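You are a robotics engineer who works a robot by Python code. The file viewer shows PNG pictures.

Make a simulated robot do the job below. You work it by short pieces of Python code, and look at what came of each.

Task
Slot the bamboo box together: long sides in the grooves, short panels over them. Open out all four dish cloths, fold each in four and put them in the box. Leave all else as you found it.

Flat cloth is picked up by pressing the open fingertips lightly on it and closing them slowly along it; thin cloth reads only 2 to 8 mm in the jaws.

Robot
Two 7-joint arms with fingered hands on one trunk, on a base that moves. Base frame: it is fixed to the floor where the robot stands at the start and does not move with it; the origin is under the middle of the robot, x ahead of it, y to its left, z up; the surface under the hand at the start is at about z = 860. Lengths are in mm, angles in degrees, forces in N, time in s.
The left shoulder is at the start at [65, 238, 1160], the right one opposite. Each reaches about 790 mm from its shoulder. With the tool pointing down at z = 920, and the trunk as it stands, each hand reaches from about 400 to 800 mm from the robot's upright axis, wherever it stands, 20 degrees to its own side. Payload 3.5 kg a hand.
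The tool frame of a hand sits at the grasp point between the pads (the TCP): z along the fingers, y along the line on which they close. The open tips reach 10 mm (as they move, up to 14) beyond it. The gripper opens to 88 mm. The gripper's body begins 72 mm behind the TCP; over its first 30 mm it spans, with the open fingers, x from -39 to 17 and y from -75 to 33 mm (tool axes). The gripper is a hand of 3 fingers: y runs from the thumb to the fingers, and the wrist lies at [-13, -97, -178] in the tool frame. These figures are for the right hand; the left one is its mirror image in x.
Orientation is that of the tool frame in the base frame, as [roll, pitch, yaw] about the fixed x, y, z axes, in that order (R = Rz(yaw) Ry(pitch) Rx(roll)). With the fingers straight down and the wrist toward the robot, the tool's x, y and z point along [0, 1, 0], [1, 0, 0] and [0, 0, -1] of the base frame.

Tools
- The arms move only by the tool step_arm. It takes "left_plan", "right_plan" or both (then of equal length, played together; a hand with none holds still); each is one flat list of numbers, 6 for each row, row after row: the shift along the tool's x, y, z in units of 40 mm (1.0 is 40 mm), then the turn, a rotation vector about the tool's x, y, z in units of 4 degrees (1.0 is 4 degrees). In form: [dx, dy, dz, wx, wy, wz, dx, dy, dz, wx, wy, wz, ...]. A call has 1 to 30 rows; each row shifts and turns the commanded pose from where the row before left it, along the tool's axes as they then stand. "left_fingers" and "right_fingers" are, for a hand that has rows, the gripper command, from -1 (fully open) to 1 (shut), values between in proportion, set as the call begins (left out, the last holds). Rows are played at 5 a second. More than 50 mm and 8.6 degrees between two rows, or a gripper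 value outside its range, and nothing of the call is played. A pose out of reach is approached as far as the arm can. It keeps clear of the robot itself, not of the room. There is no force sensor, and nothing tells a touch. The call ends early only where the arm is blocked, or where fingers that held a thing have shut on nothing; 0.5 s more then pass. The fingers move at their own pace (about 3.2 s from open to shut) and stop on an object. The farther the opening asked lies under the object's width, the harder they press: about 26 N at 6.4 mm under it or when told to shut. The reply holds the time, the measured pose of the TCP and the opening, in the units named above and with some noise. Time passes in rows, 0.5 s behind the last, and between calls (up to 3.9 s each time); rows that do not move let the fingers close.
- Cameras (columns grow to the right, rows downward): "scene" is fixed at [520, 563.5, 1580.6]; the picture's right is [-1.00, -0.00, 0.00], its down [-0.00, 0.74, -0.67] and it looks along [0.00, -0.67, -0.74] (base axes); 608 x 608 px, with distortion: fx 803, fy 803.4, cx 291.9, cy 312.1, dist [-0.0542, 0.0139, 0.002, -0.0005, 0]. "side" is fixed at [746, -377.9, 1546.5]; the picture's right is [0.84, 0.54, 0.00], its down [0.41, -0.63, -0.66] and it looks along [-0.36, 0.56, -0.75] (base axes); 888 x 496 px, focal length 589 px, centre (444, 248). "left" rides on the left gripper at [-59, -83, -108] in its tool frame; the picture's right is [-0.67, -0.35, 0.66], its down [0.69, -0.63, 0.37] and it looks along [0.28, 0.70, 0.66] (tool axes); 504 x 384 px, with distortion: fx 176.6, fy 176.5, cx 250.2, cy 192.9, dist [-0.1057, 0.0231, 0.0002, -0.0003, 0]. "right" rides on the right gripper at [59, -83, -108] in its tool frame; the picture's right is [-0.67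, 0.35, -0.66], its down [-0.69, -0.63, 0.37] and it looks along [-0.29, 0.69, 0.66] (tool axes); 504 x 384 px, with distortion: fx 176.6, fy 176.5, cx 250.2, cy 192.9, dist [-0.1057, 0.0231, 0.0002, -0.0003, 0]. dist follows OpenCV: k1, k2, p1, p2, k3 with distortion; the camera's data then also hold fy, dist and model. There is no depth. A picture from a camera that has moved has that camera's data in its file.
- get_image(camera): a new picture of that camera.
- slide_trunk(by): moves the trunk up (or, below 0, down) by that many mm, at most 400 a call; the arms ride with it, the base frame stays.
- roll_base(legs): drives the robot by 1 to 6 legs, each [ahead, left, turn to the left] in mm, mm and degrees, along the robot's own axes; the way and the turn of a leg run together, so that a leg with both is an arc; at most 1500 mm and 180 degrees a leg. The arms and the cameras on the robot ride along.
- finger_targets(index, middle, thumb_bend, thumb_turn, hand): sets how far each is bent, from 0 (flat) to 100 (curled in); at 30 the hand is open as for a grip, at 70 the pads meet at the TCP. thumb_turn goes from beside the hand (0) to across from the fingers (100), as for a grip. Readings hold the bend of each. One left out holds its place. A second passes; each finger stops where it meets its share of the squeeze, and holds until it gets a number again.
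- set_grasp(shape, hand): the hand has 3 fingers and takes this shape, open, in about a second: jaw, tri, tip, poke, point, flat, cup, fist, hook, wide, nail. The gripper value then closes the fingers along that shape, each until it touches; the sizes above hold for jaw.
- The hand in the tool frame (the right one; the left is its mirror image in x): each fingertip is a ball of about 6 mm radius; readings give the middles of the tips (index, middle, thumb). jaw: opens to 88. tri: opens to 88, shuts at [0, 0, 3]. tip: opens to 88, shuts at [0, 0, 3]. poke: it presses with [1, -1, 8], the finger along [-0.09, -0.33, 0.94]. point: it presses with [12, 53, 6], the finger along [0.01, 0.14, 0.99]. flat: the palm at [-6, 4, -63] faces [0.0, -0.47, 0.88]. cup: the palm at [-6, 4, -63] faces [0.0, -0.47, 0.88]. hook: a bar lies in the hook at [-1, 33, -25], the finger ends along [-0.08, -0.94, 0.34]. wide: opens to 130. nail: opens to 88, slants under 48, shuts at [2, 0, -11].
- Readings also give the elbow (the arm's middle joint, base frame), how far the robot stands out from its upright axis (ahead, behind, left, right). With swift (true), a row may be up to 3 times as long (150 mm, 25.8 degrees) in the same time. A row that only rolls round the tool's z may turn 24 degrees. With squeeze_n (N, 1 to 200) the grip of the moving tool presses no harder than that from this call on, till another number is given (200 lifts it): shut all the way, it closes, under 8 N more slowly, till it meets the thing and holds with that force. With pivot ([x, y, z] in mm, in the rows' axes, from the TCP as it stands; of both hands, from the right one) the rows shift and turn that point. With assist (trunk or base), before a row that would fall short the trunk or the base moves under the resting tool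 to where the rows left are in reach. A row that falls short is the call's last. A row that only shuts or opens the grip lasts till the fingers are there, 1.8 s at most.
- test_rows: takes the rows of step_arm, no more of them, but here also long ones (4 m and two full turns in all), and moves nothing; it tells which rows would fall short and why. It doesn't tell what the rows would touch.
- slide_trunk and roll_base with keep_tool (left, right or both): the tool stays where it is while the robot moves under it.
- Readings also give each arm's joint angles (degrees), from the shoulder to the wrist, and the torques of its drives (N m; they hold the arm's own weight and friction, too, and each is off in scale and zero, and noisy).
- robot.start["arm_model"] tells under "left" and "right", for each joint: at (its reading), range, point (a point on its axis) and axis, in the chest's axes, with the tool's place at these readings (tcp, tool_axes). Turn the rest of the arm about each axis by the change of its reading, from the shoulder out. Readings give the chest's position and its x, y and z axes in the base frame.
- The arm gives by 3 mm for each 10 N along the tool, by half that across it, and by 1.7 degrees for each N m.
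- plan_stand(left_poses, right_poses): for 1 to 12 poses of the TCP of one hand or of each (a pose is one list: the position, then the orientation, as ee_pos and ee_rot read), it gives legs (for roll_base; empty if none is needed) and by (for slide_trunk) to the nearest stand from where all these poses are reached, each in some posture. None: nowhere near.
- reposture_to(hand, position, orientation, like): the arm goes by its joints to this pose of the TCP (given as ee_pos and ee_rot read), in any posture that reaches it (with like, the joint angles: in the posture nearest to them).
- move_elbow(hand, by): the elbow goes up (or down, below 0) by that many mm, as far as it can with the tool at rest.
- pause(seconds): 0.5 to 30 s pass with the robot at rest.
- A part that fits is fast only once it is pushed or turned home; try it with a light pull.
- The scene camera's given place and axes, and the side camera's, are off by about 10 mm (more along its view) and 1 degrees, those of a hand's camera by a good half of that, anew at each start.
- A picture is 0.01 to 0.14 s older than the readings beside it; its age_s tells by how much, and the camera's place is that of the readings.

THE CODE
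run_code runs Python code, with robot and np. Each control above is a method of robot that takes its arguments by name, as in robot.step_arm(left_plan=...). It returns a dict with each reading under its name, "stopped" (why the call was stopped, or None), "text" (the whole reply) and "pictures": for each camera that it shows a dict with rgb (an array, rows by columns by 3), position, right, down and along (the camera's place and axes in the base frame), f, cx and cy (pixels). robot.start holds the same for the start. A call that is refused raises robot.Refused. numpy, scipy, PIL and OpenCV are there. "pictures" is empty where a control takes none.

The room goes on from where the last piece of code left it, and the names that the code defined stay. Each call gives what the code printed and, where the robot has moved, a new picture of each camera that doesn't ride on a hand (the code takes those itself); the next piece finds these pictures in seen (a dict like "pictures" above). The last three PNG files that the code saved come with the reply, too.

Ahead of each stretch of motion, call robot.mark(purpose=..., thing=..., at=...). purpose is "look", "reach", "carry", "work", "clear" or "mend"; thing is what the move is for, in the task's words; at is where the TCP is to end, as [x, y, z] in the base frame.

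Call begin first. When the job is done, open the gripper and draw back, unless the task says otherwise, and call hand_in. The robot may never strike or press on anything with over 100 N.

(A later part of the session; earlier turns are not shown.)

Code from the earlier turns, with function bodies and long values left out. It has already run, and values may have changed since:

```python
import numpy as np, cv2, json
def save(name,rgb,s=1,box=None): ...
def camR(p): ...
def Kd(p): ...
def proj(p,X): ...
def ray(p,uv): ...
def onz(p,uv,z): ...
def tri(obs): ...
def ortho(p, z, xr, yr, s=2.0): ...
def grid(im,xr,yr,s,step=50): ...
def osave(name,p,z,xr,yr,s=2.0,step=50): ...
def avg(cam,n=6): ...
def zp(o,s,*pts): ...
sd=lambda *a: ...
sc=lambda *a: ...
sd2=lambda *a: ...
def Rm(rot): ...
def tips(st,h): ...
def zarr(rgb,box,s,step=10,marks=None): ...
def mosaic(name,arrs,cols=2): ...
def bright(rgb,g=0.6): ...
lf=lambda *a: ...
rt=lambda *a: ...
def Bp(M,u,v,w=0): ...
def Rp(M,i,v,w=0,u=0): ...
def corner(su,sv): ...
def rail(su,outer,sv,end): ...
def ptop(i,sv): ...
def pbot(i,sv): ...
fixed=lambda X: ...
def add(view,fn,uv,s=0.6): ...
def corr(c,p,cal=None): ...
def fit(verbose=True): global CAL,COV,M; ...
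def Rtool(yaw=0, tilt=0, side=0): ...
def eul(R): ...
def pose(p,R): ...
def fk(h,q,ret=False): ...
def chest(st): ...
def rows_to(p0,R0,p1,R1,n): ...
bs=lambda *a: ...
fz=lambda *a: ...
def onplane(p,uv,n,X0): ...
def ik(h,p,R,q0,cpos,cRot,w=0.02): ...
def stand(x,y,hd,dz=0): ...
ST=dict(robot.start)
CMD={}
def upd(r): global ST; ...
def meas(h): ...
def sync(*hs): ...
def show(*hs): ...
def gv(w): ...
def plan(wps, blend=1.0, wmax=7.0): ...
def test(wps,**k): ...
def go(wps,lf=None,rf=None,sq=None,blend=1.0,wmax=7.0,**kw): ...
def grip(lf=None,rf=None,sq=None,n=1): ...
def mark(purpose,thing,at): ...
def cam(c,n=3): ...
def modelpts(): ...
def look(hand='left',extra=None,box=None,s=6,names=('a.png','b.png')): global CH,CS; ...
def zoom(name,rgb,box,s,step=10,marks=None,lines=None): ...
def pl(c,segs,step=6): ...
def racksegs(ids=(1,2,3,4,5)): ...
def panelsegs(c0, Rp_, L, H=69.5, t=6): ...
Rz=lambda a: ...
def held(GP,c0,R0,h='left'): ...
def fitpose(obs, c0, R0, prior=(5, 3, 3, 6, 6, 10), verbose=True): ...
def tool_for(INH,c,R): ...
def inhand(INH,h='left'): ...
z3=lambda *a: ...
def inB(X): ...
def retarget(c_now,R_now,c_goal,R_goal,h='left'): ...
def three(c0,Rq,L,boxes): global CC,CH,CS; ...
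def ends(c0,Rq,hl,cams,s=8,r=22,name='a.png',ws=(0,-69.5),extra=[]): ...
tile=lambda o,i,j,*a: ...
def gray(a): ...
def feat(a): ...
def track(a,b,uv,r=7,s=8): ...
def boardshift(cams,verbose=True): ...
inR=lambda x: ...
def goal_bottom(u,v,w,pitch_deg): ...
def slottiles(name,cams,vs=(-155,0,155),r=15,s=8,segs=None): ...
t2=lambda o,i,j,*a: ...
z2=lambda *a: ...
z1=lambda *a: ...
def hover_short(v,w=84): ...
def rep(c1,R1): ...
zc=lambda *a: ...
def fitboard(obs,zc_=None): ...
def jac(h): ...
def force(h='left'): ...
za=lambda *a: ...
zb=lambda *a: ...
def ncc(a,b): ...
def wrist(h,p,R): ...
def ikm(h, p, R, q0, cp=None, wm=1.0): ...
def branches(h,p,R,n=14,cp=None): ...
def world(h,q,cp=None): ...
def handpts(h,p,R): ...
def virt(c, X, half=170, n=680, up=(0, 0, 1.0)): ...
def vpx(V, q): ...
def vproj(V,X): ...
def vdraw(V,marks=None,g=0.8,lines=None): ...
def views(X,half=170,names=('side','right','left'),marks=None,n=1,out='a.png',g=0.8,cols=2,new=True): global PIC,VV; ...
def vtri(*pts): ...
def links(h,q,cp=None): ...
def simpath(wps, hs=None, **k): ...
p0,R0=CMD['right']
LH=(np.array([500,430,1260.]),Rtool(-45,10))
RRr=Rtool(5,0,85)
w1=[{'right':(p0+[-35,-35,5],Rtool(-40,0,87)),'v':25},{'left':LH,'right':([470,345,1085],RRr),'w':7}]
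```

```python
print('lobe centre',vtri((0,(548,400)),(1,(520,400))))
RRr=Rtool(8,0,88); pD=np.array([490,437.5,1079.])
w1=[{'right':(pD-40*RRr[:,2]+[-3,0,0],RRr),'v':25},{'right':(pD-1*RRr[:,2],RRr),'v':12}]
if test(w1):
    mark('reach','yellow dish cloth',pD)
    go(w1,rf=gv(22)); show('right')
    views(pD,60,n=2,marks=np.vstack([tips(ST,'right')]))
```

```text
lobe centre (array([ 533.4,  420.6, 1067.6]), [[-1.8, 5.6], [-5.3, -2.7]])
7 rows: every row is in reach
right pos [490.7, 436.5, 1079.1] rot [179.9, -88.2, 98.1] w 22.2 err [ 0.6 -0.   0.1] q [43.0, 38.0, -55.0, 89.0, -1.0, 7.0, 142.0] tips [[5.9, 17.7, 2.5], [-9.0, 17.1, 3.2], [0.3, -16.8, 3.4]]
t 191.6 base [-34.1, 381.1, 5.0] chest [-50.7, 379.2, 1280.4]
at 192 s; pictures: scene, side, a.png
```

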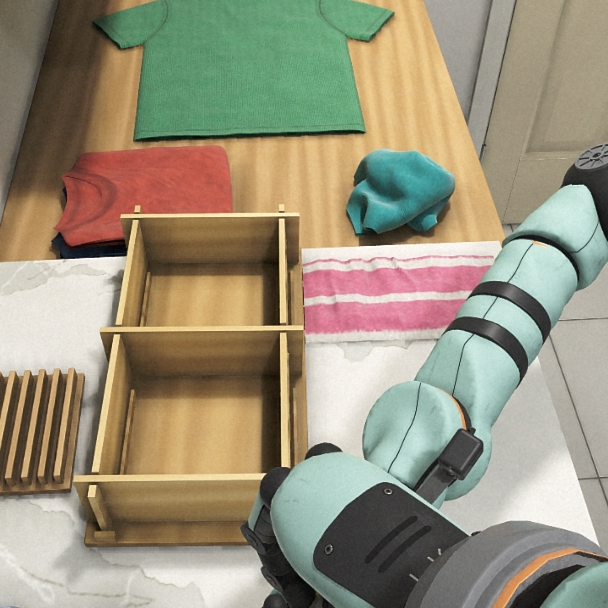

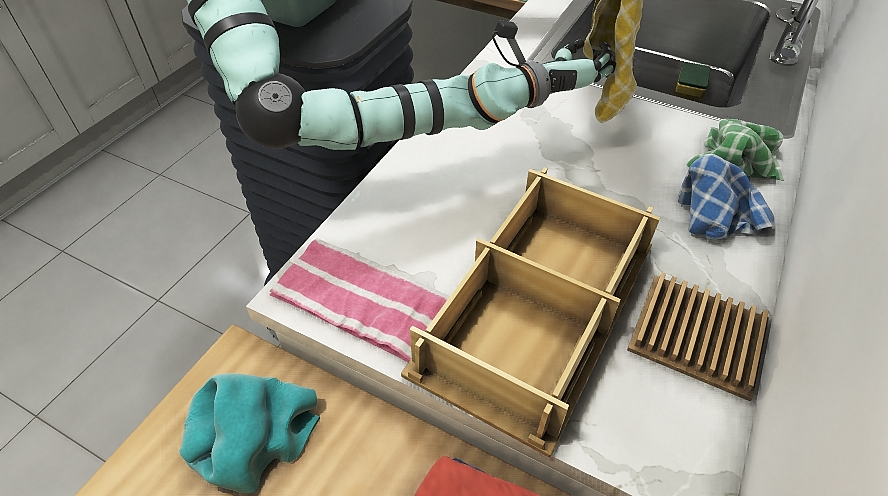

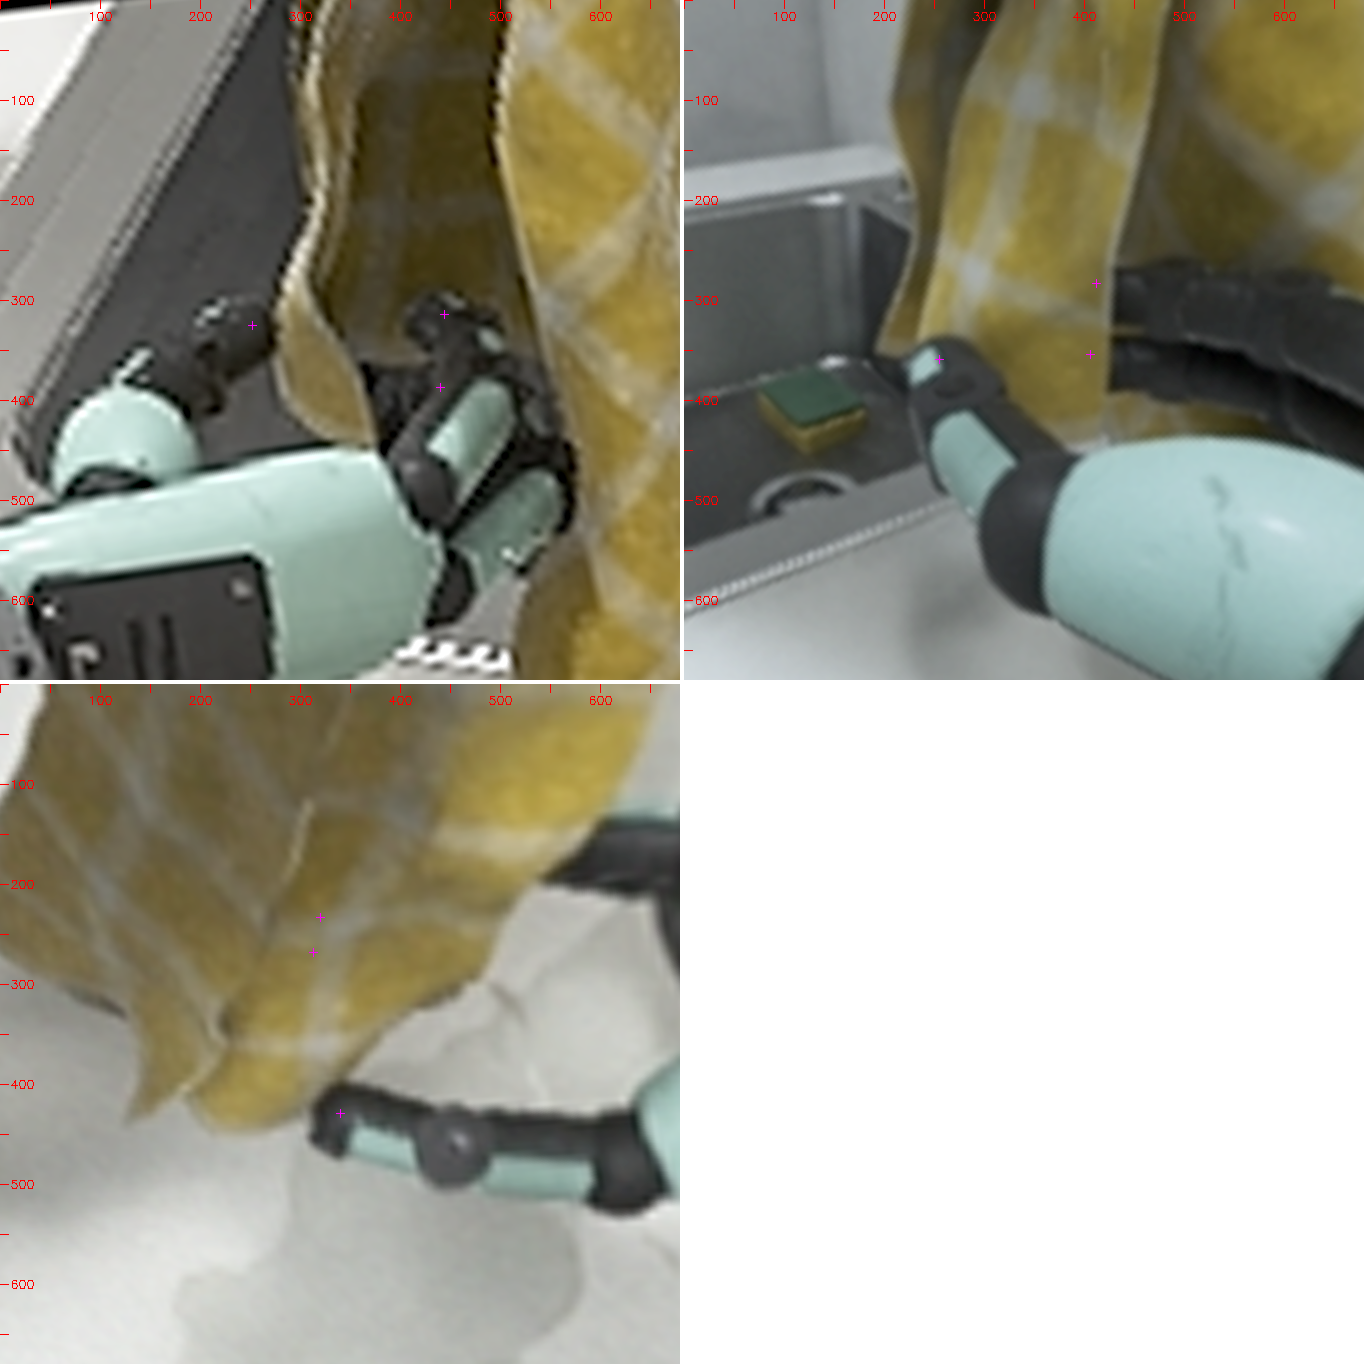

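```python
grip(rf=1,sq=7); show('right')
T_=np.array(ST['right_fingertips']); gap=min(np.linalg.norm(T_[0]-T_[2]),np.linalg.norm(T_[1]-T_[2])); print('gap',gap)
def tipgap(h):
    T_=np.array(ST[h+'_fingertips']); return round(float((T_[0,1]+T_[1,1])/2-T_[2,1]),1)
print(tipgap('left'),tipgap('right'))
views(pD,60,n=2,marks=np.vstack([tips(ST,'right')]))
```

```text
right pos [490.7, 436.4, 1079.1] rot [179.9, -88.2, 98.1] w 0.0 err [ 0.6 -0.1  0.1] q [43.0, 38.0, -55.0, 89.0, -1.0, 7.0, 142.0] tips [[5.2, 4.1, 4.1], [-9.2, 1.7, 3.8], [0.6, -6.5, 4.1]]
t 193.7 base [-34.1, 381.1, 5.0] chest [-50.8, 379.2, 1280.4]
gap 11.555085460523431
12.2 9.4
at 194 s; pictures: scene, side, a.png
```

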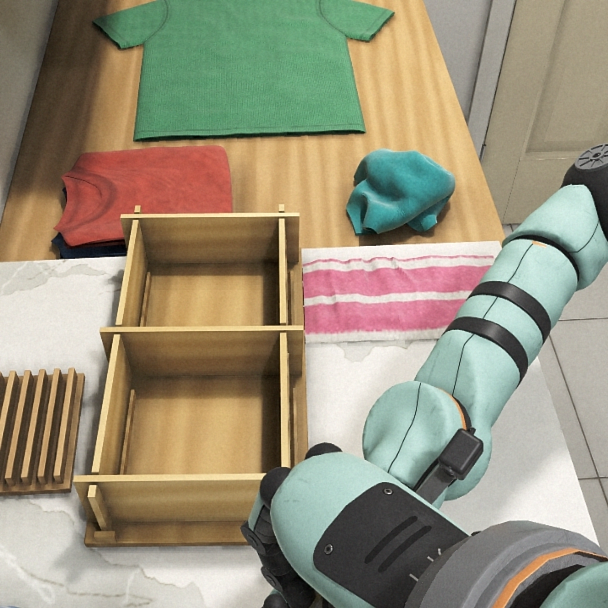

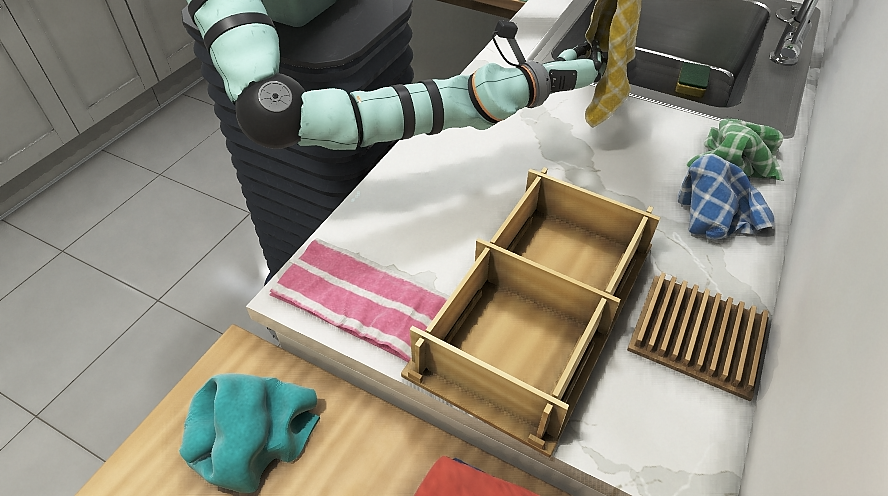

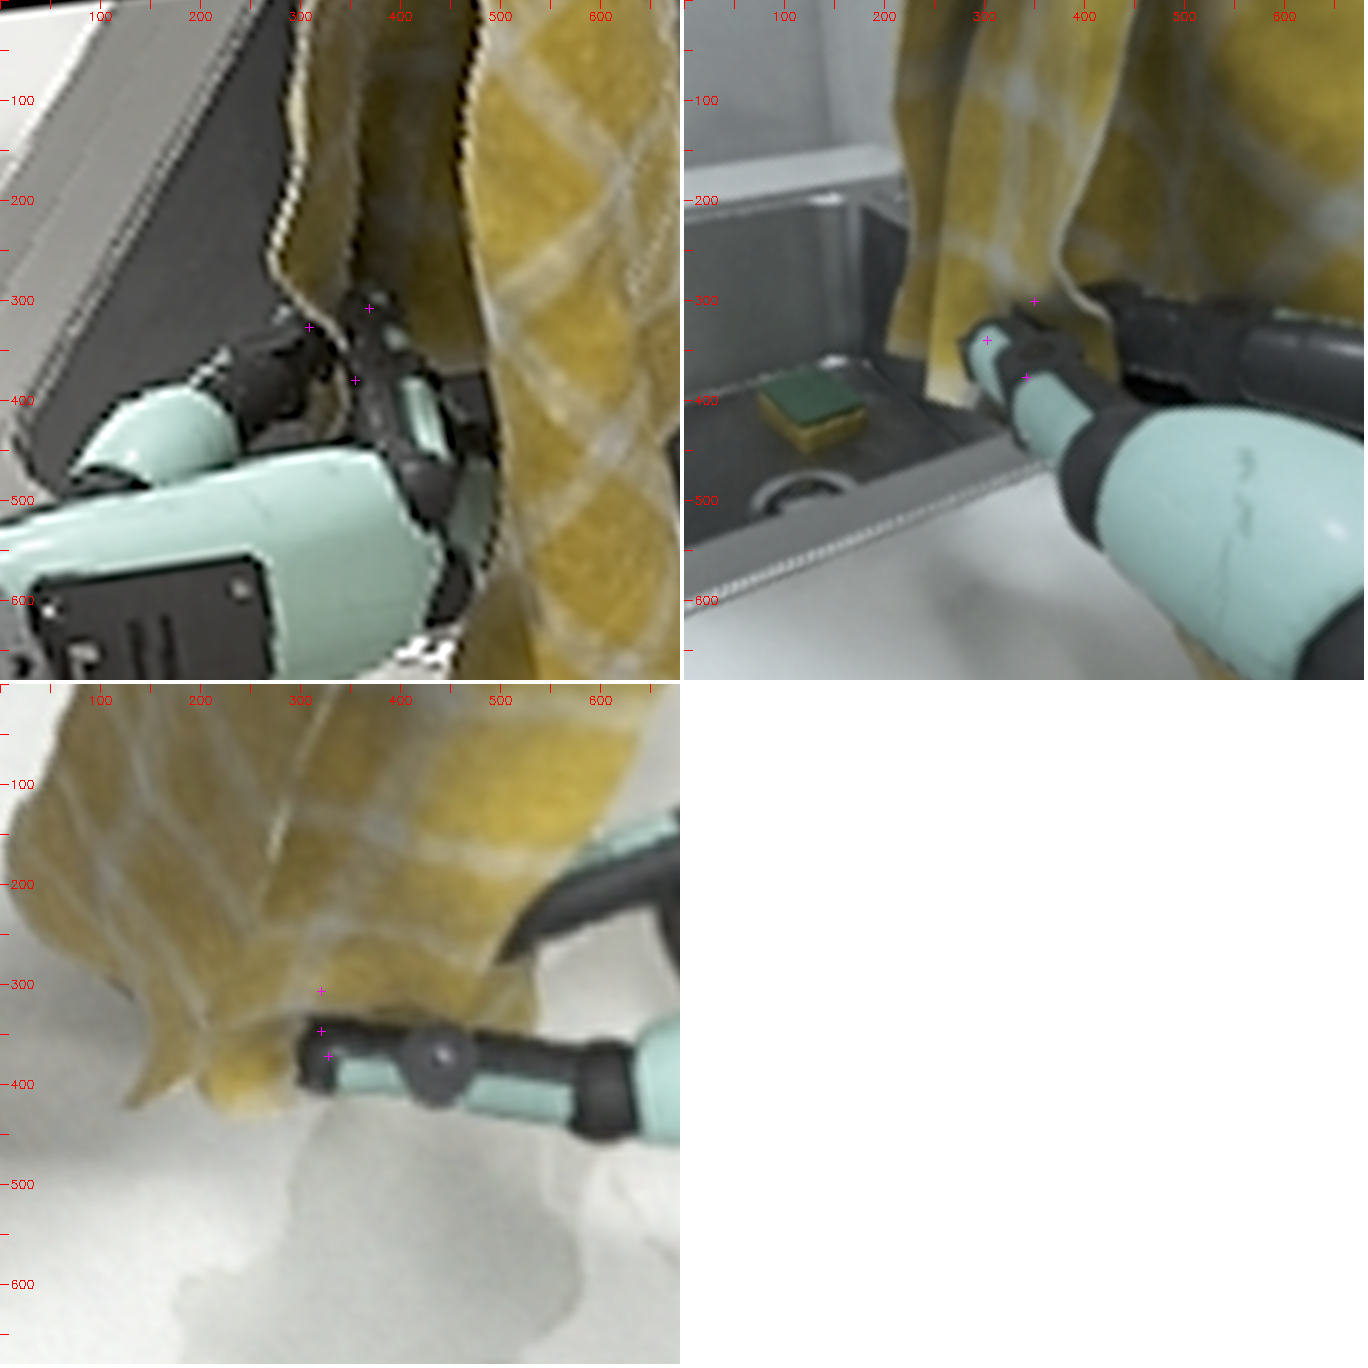

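```python
def mid(h): # pinch point
    p_,R_=CMD[h]; return p_+3*R_[:,2]
pl0=CMD['left'][0]; span=np.linalg.norm(mid('left')-mid('right')); print(span)
hd=np.radians(5); ex=np.array([np.cos(hd),np.sin(hd),0]); ey=np.array([-np.sin(hd),np.cos(hd),0]); ez=np.array([0,0,1.])
wps=[]
for t in (0.25,0.5,0.75,1.0):
    th=np.radians(90*t); L_=pl0+(np.array([600,545,1185.])-pl0)*np.array([t,t,t**2])
    Rr=Rtool(8,15*t,88-80*t); Rl=Rtool(-45+35*t,10+5*t,-5*t)
    pr=L_+3*Rl[:,2]+176*(-np.sin(th)*ey-np.cos(th)*ez)-3*Rr[:,2]
    wps.append({'left':(L_,Rl),'right':(pr,Rr),'v':35,'w':7})
lay=[{'left':(wps[-1]['left'][0]-240*ex-260*ez,Rtool(-10,25,-5)),'right':(wps[-1]['right'][0]-240*ex-260*ez,Rtool(8,25,8)),'v':40}]
simpath(wps+lay)
if test(wps+lay):
    mark('work','yellow dish cloth',wps[-1]['right'][0])
    go(wps); show(); print(tipgap('left'),tipgap('right'))
```

```text
178.70482071477966
left lowest elbow [  79.  829. 1089.] min wrist z 1044.0 max err 0.0 end q [ 26.  48. -65. 122.  -1. -67. 100.]
right lowest elbow [ 248.   17. 1131.] min wrist z 1042.0 max err 0.0 end q [  75.   34. -117.  119.   28. -107.  171.]
22 rows: every row is in reach
left pos [600.6, 543.6, 1186.7] rot [164.9, 4.8, 80.0] w 0.0 err [ 0.6 -1.4  1.7] q [79.0, 46.0, -59.0, 82.0, 74.0, -65.0, 63.0] tips [[-4.8, 5.2, 3.6], [8.9, 2.8, 4.1], [0.3, -6.7, 3.0]]
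right pos [615.1, 368.0, 1185.2] rot [164.8, -8.1, 97.9] w 0.0 err [-0.2 -0.8  0.2] q [131.0, 27.0, -146.0, 81.0, 78.0, -16.0, 113.0] tips [[5.2, 4.1, 4.1], [-9.0, 0.5, 3.6], [0.6, -6.5, 4.1]]
t 198.4 base [-34.1, 381.1, 5.0] chest [-50.4, 379.8, 1280.8]
10.7 8.8
at 199 s; pictures: scene, side
```

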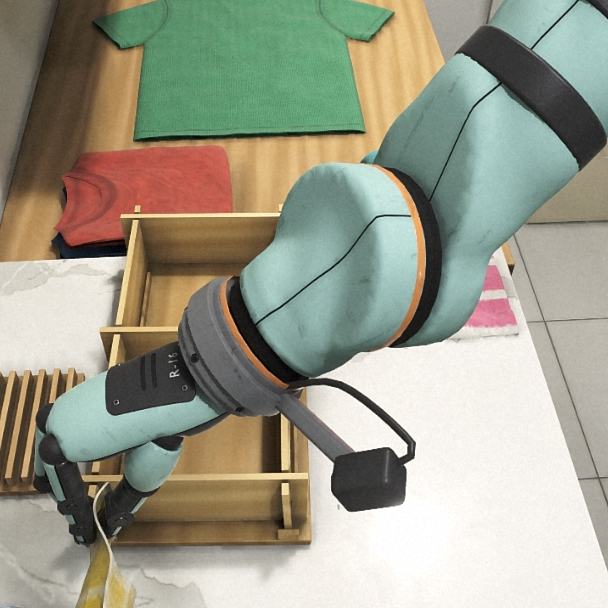

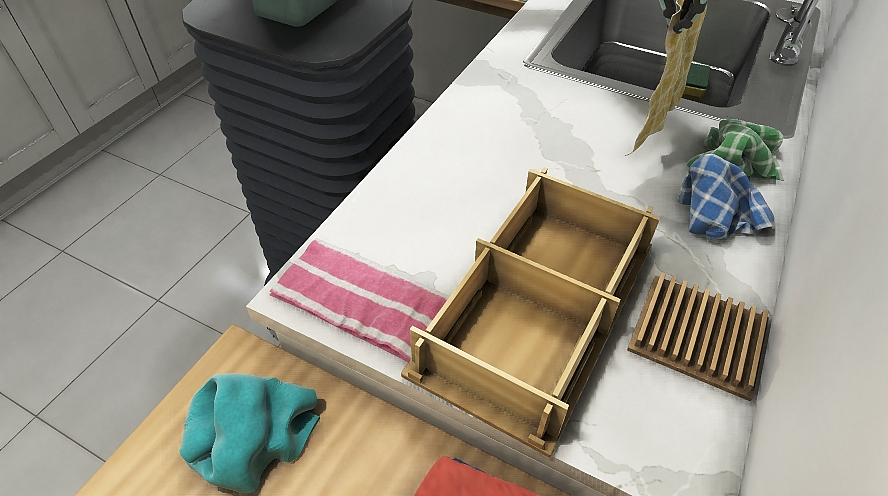

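```python
views([605,455,1080],170,n=2)
```

```text
at 200 s; pictures: a.png
```

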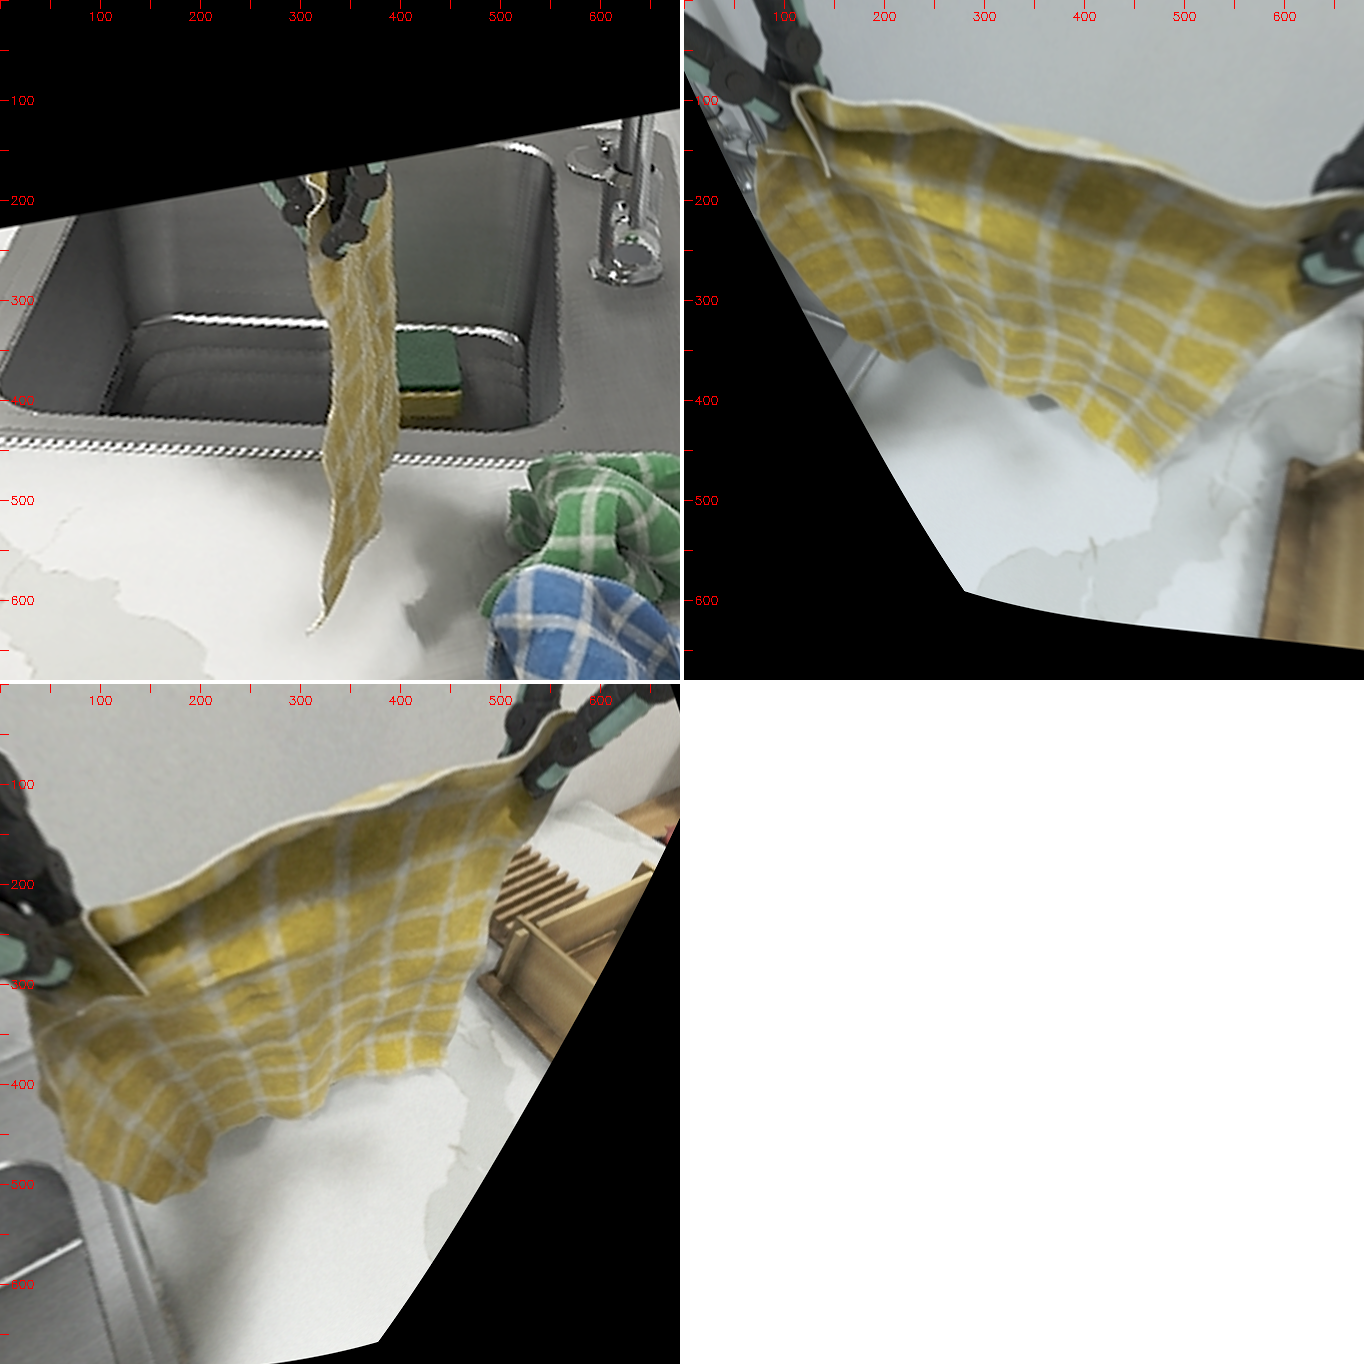

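```python
print('A',vtri((0,(308,632)),(1,(462,473)),(2,(447,380))))
print('B',vtri((1,(205,361)),(2,(157,520))),vtri((1,(165,338)),(2,(110,497))))
print('Dtip',vtri((0,(305,175)),(2,(568,28))))
print('Ctip',vtri((1,(143,177)),(2,(149,311))))
views([590,540,1000],80,names=('right','left'),n=3,out='a.png')
```

```text
A (array([606.3, 364.5, 967.5]), [[1.4, -0.0], [-1.2, 2.0], [-0.6, -0.5]])
B (array([615.6, 591.9, 928.6]), [[2.1, -1.8], [1.7, 1.5]]) (array([ 599.9,  589.1, 1009.5]), [[7.7, -8.0], [7.7, 5.0]])
Dtip (array([ 603. ,  374. , 1205.6]), [[-0.1, 0.1], [-0.2, 0.0]])
Ctip (array([ 588.9,  526.7, 1163.6]), [[-0.3, 0.2], [-0.2, -0.2]])
at 200 s; pictures: a.png
```

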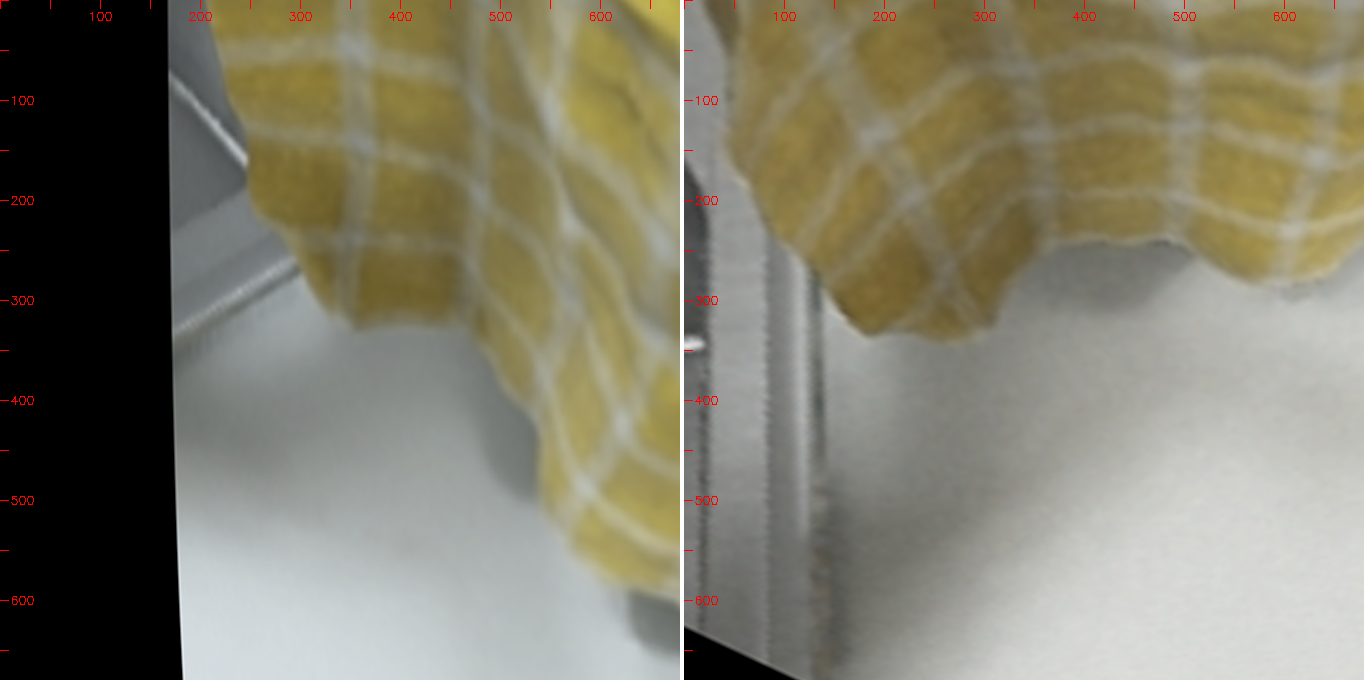

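```python
print('B',vtri((0,(330,316)),(1,(182,335))))
pl0=CMD['left'][0].copy(); pr0=CMD['right'][0].copy(); c0=(pl0+pr0)/2
def both(c,half,Rl,Rr,**k): return dict(left=(c+half*ey,Rl),right=(c-half*ey,Rr),**k)
wps=[both(c0+8*ex-12*ey-48*ez,91,Rtool(-10,15,-5),Rtool(8,15,8),v=25),
     both(c0-70*ex-12*ey-82*ez,92,Rtool(-10,18,-5),Rtool(8,18,8),v=25),
     both(np.r_[(c0-232*ex-5*ey)[:2],945],92,Rtool(-10,25,-5),Rtool(8,25,8),v=30),
     both(np.r_[(c0-247*ex-5*ey)[:2],927],92,Rtool(-10,25,-5),Rtool(8,25,8),v=15)]
simpath(wps)
if test(wps):
    mark('carry','yellow dish cloth',wps[-1]['right'][0])
    go(wps); show(); print(tipgap('left'),tipgap('right'))
    views([460,440,915],170,n=2)
```

```text
B (array([626. , 599. , 904.1]), [[1.9, -1.7], [1.6, 1.4]])
left lowest elbow [  81.  831. 1092.] min wrist z 1046.0 max err 0.0 end q [ 26.  49. -66. 123.  -1. -69. 102.]
right lowest elbow [ 311.   79. 1216.] min wrist z 1044.0 max err 0.0 end q [  74.   36. -117.  121.   27. -108.  171.]
16 rows: every row is in reach
left pos [353.7, 520.4, 928.0] rot [155.1, 5.0, 80.0] w 0.0 err [-0.3 -1.6  1. ] q [29.0, 49.0, -69.0, 124.0, -0.0, -71.0, 105.0] tips [[-4.8, 5.2, 3.6], [8.9, 2.8, 4.1], [0.3, -6.7, 3.0]]
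right pos [369.4, 337.7, 926.4] rot [154.9, -8.1, 98.2] w 0.0 err [-0.7 -1.  -0.6] q [56.0, 42.0, -98.0, 122.0, 16.0, -103.0, 149.0] tips [[5.2, 4.1, 4.1], [-9.0, 0.5, 3.6], [0.6, -6.5, 4.1]]
t 203.4 base [-34.1, 381.1, 5.0] chest [-52.3, 379.7, 1280.1]
10.7 8.8
at 203 s; pictures: scene, side, a.png
```

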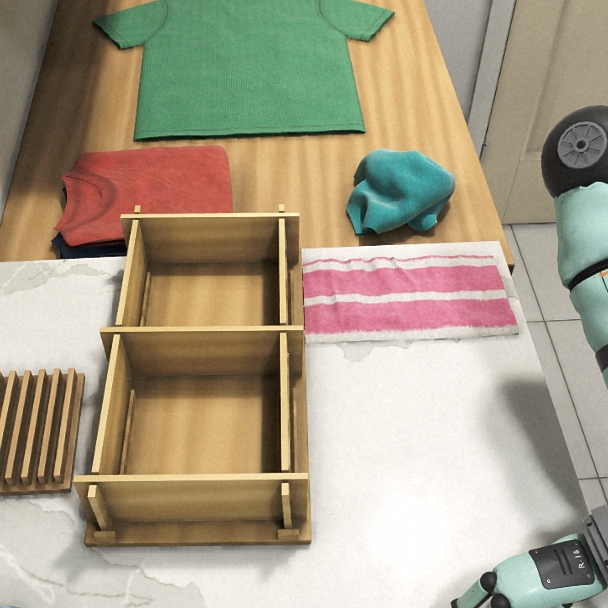

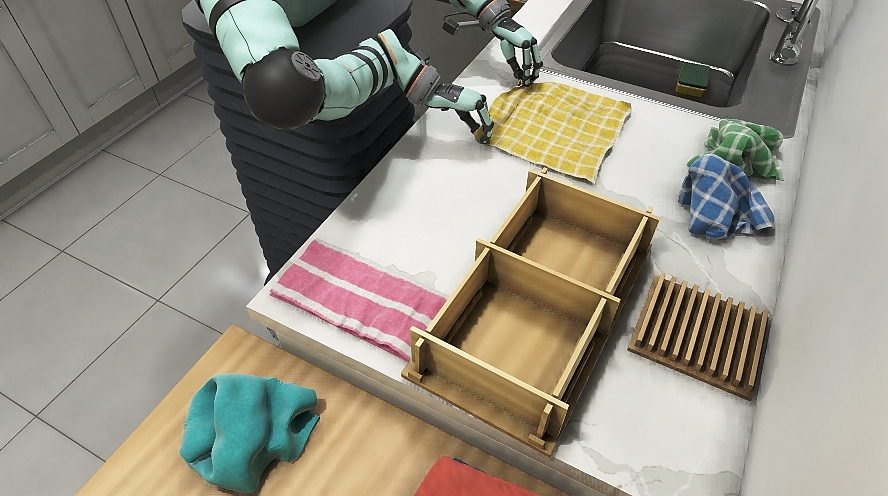

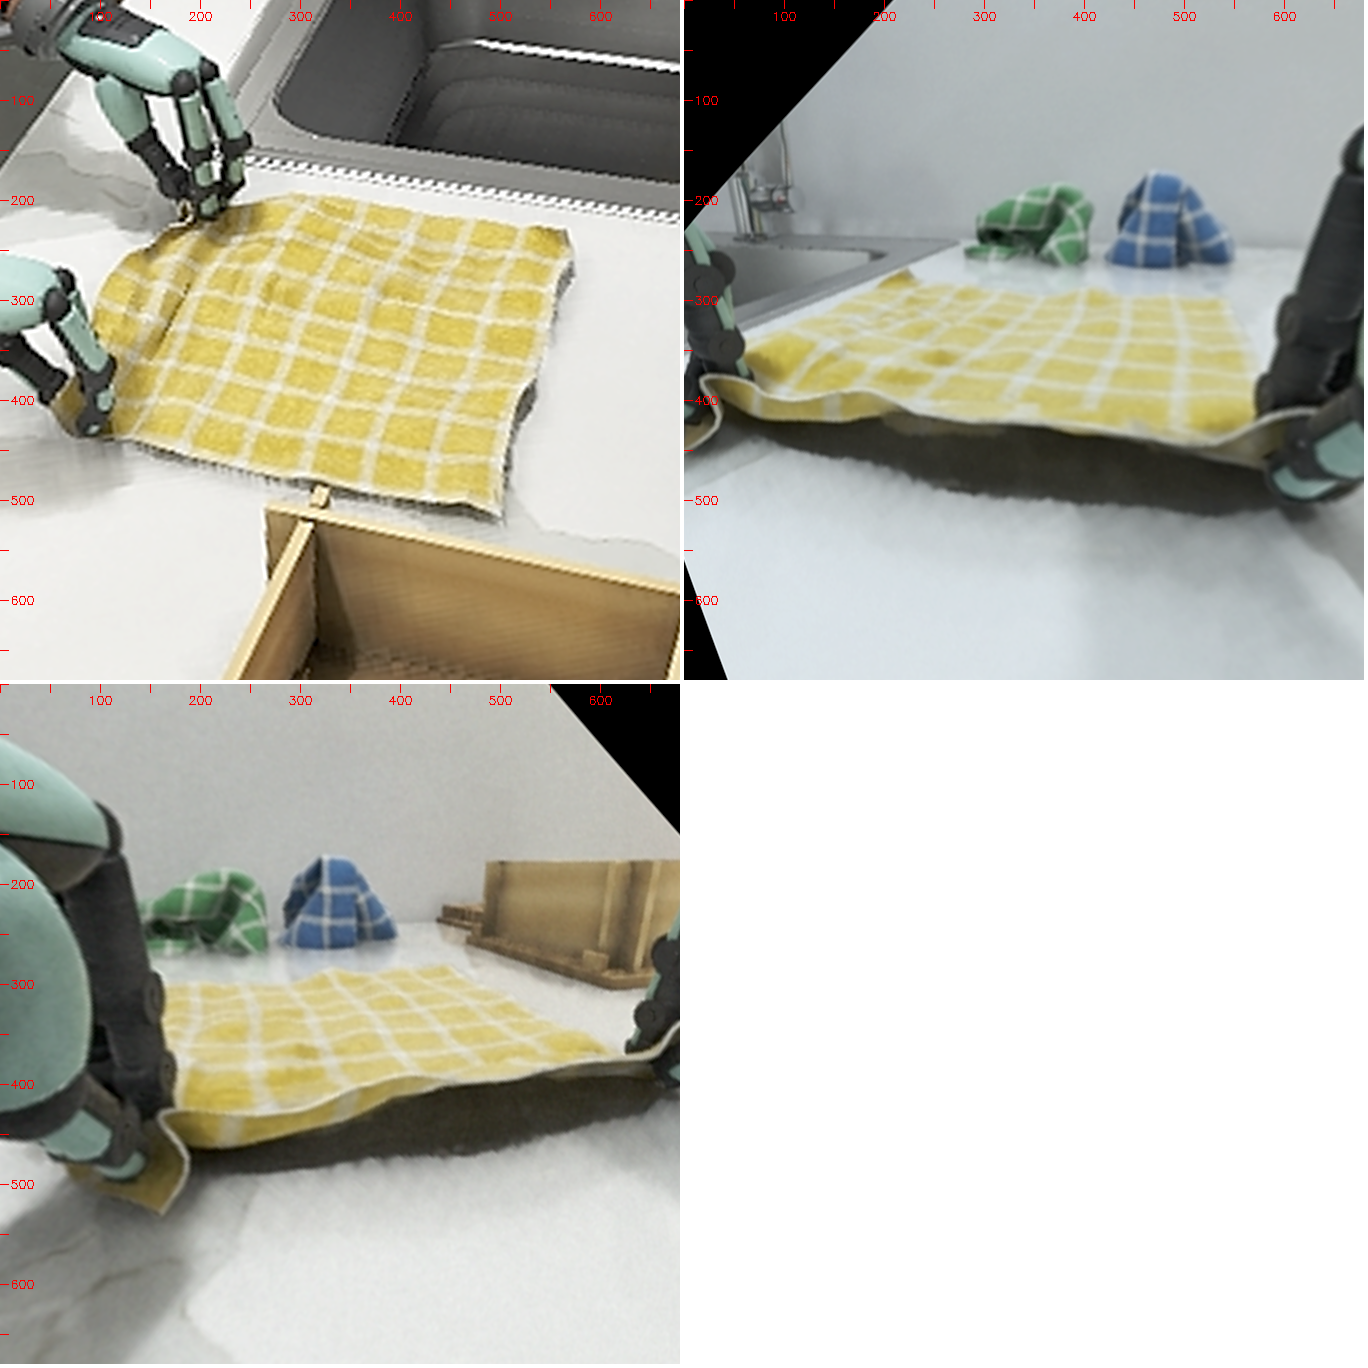

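```python
pl0,Rl=CMD['left']; pr0,Rr=CMD['right']
wps=[{'left':(pl0+[0,0,2],Rl),'right':(pr0+[0,0,2],Rr),'hold':2},
     {'left':(pl0-4*ex+[0,0,18],Rl),'right':(pr0-24*ex+[0,0,8],Rr),'v':12},
     {'left':(pl0+5*ex+12*ey+[0,0,55],Rtool(-5,8,-2)),'right':(pr0-15*ex-5*ey+[0,0,55],Rtool(8,8,2)),'v':20}]
if test(wps):
    mark('clear','yellow dish cloth',wps[-1]['right'][0])
    go(wps,lf=gv(24),rf=gv(24)); show()
    views([460,440,915],170,n=2)
    osave('b.png',PIC['side'],911.5,(300,640),(280,620),2.5,20)
```

```text
8 rows: every row is in reach
left pos [358.5, 533.5, 982.8] rot [171.8, 2.0, 85.0] w 24.6 err [ 0.5 -0.9  0.8] q [39.0, 50.0, -60.0, 130.0, 43.0, -93.0, 100.0] tips [[-5.8, 18.2, 3.2], [9.2, 17.6, 2.5], [0.4, -19.0, 1.4]]
right pos [356.1, 331.4, 981.0] rot [171.8, -2.2, 98.1] w 24.8 err [ 0.5 -1.  -1. ] q [64.0, 46.0, -88.0, 131.0, 50.0, -105.0, 136.0] tips [[5.0, 18.0, 3.0], [-9.1, 17.9, 3.8], [-0.1, -19.0, 0.7]]
t 206.7 base [-34.1, 381.1, 5.0] chest [-52.0, 379.6, 1281.0]
at 207 s; pictures: scene, side, a.png, b.png
```

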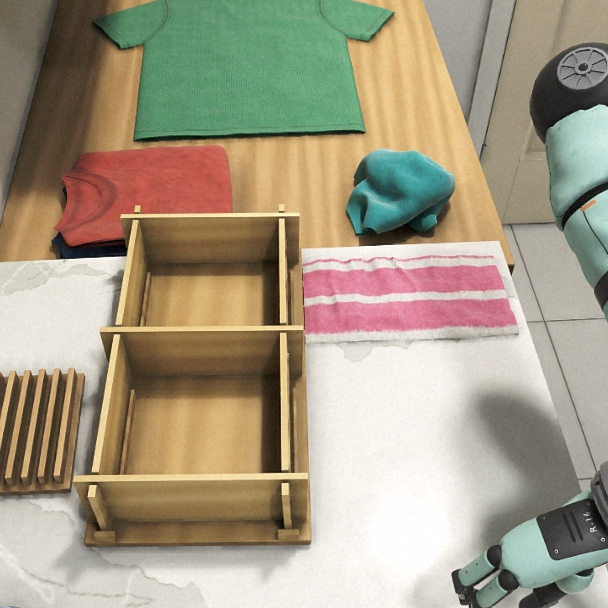

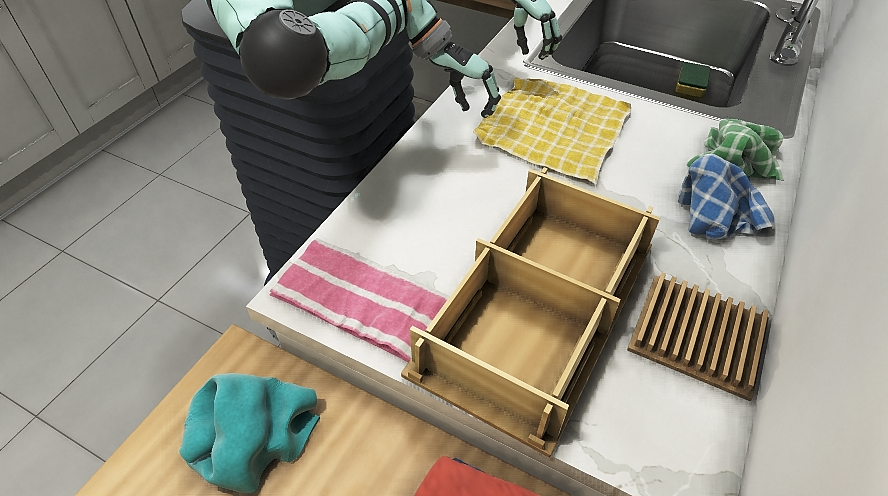

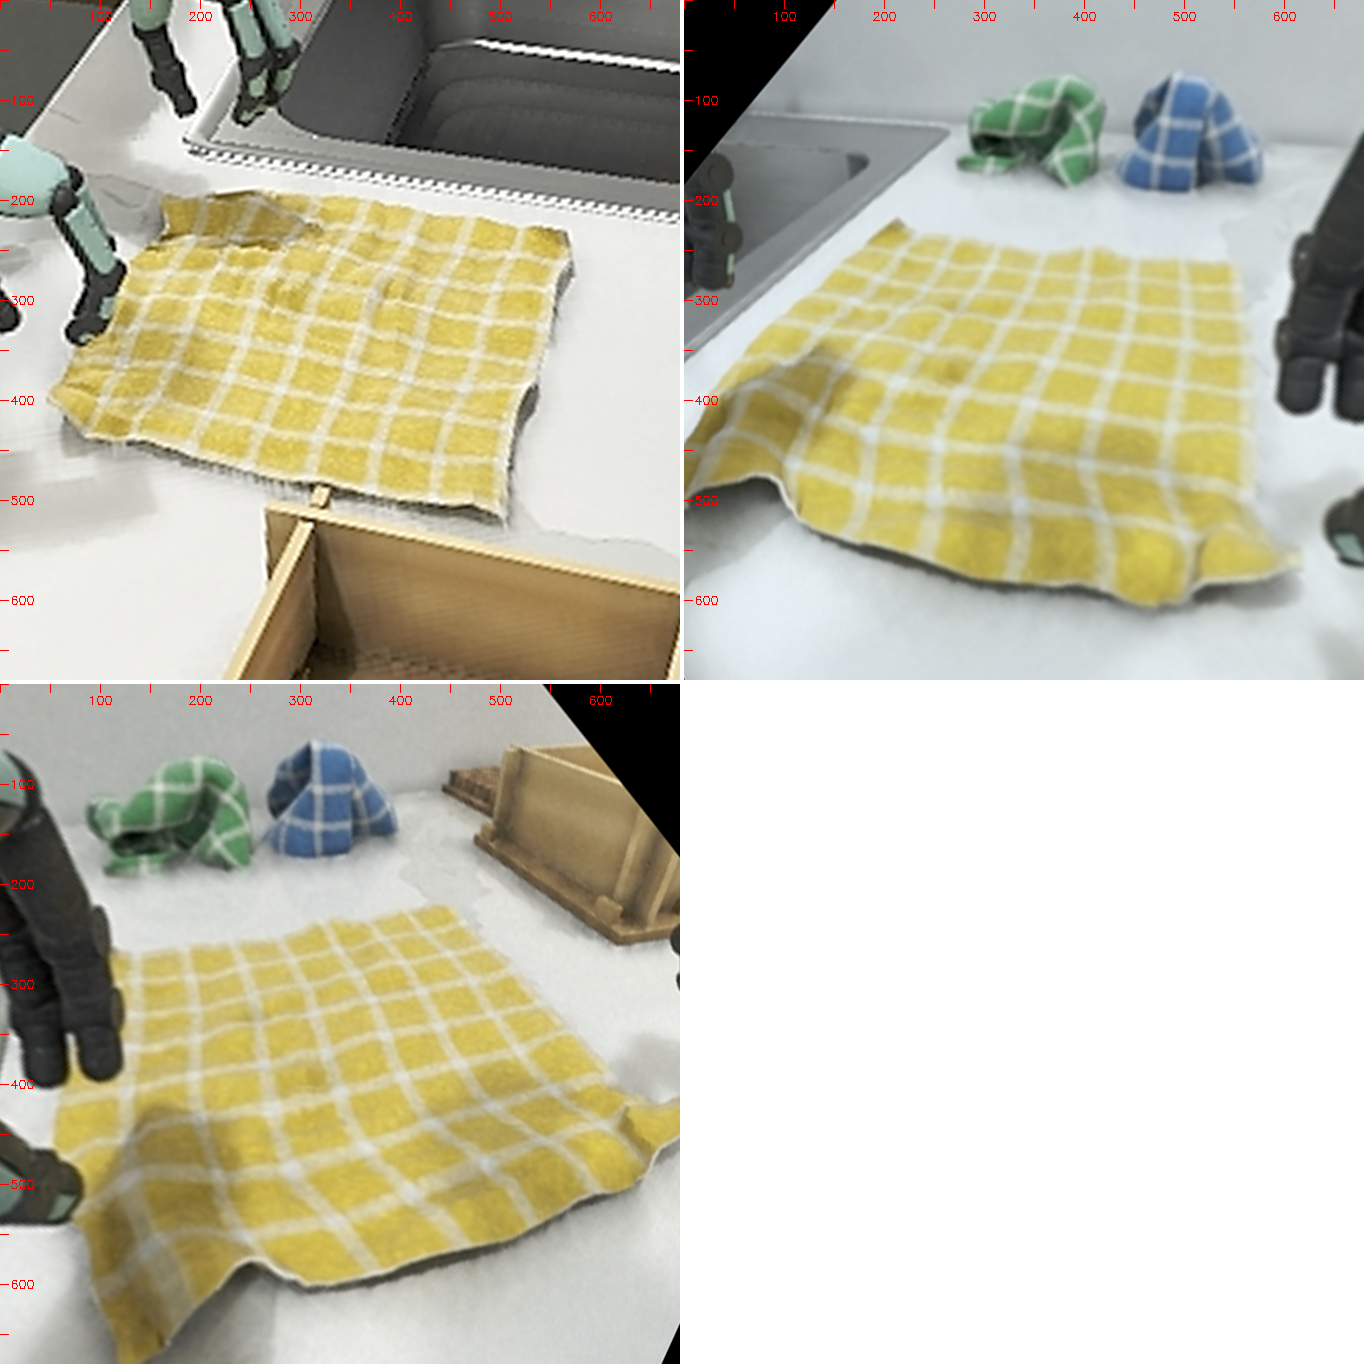

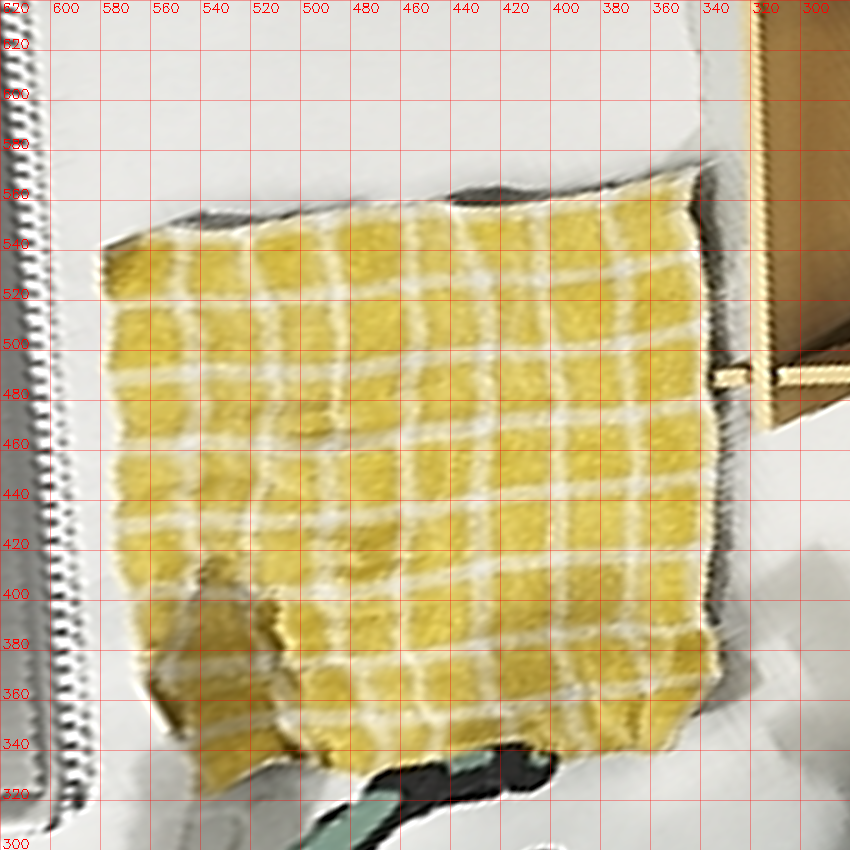

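```python
PIC={k:cam(k,3) for k in ('side','right','left')}
views([345,345,915],50,names=('side','right','left'),new=False,out='a.png')
VD=VV
views([340,535,915],50,names=('side','right','left'),new=False,out='b.png')
VC=VV
mosaic('c.png',[grid(ortho(PIC[k],912,(300,600),(300,600),2.5),(300,600),(300,600),2.5,20) for k in ('left','right')])
```

```text
at 207 s; pictures: a.png, b.png, c.png
```

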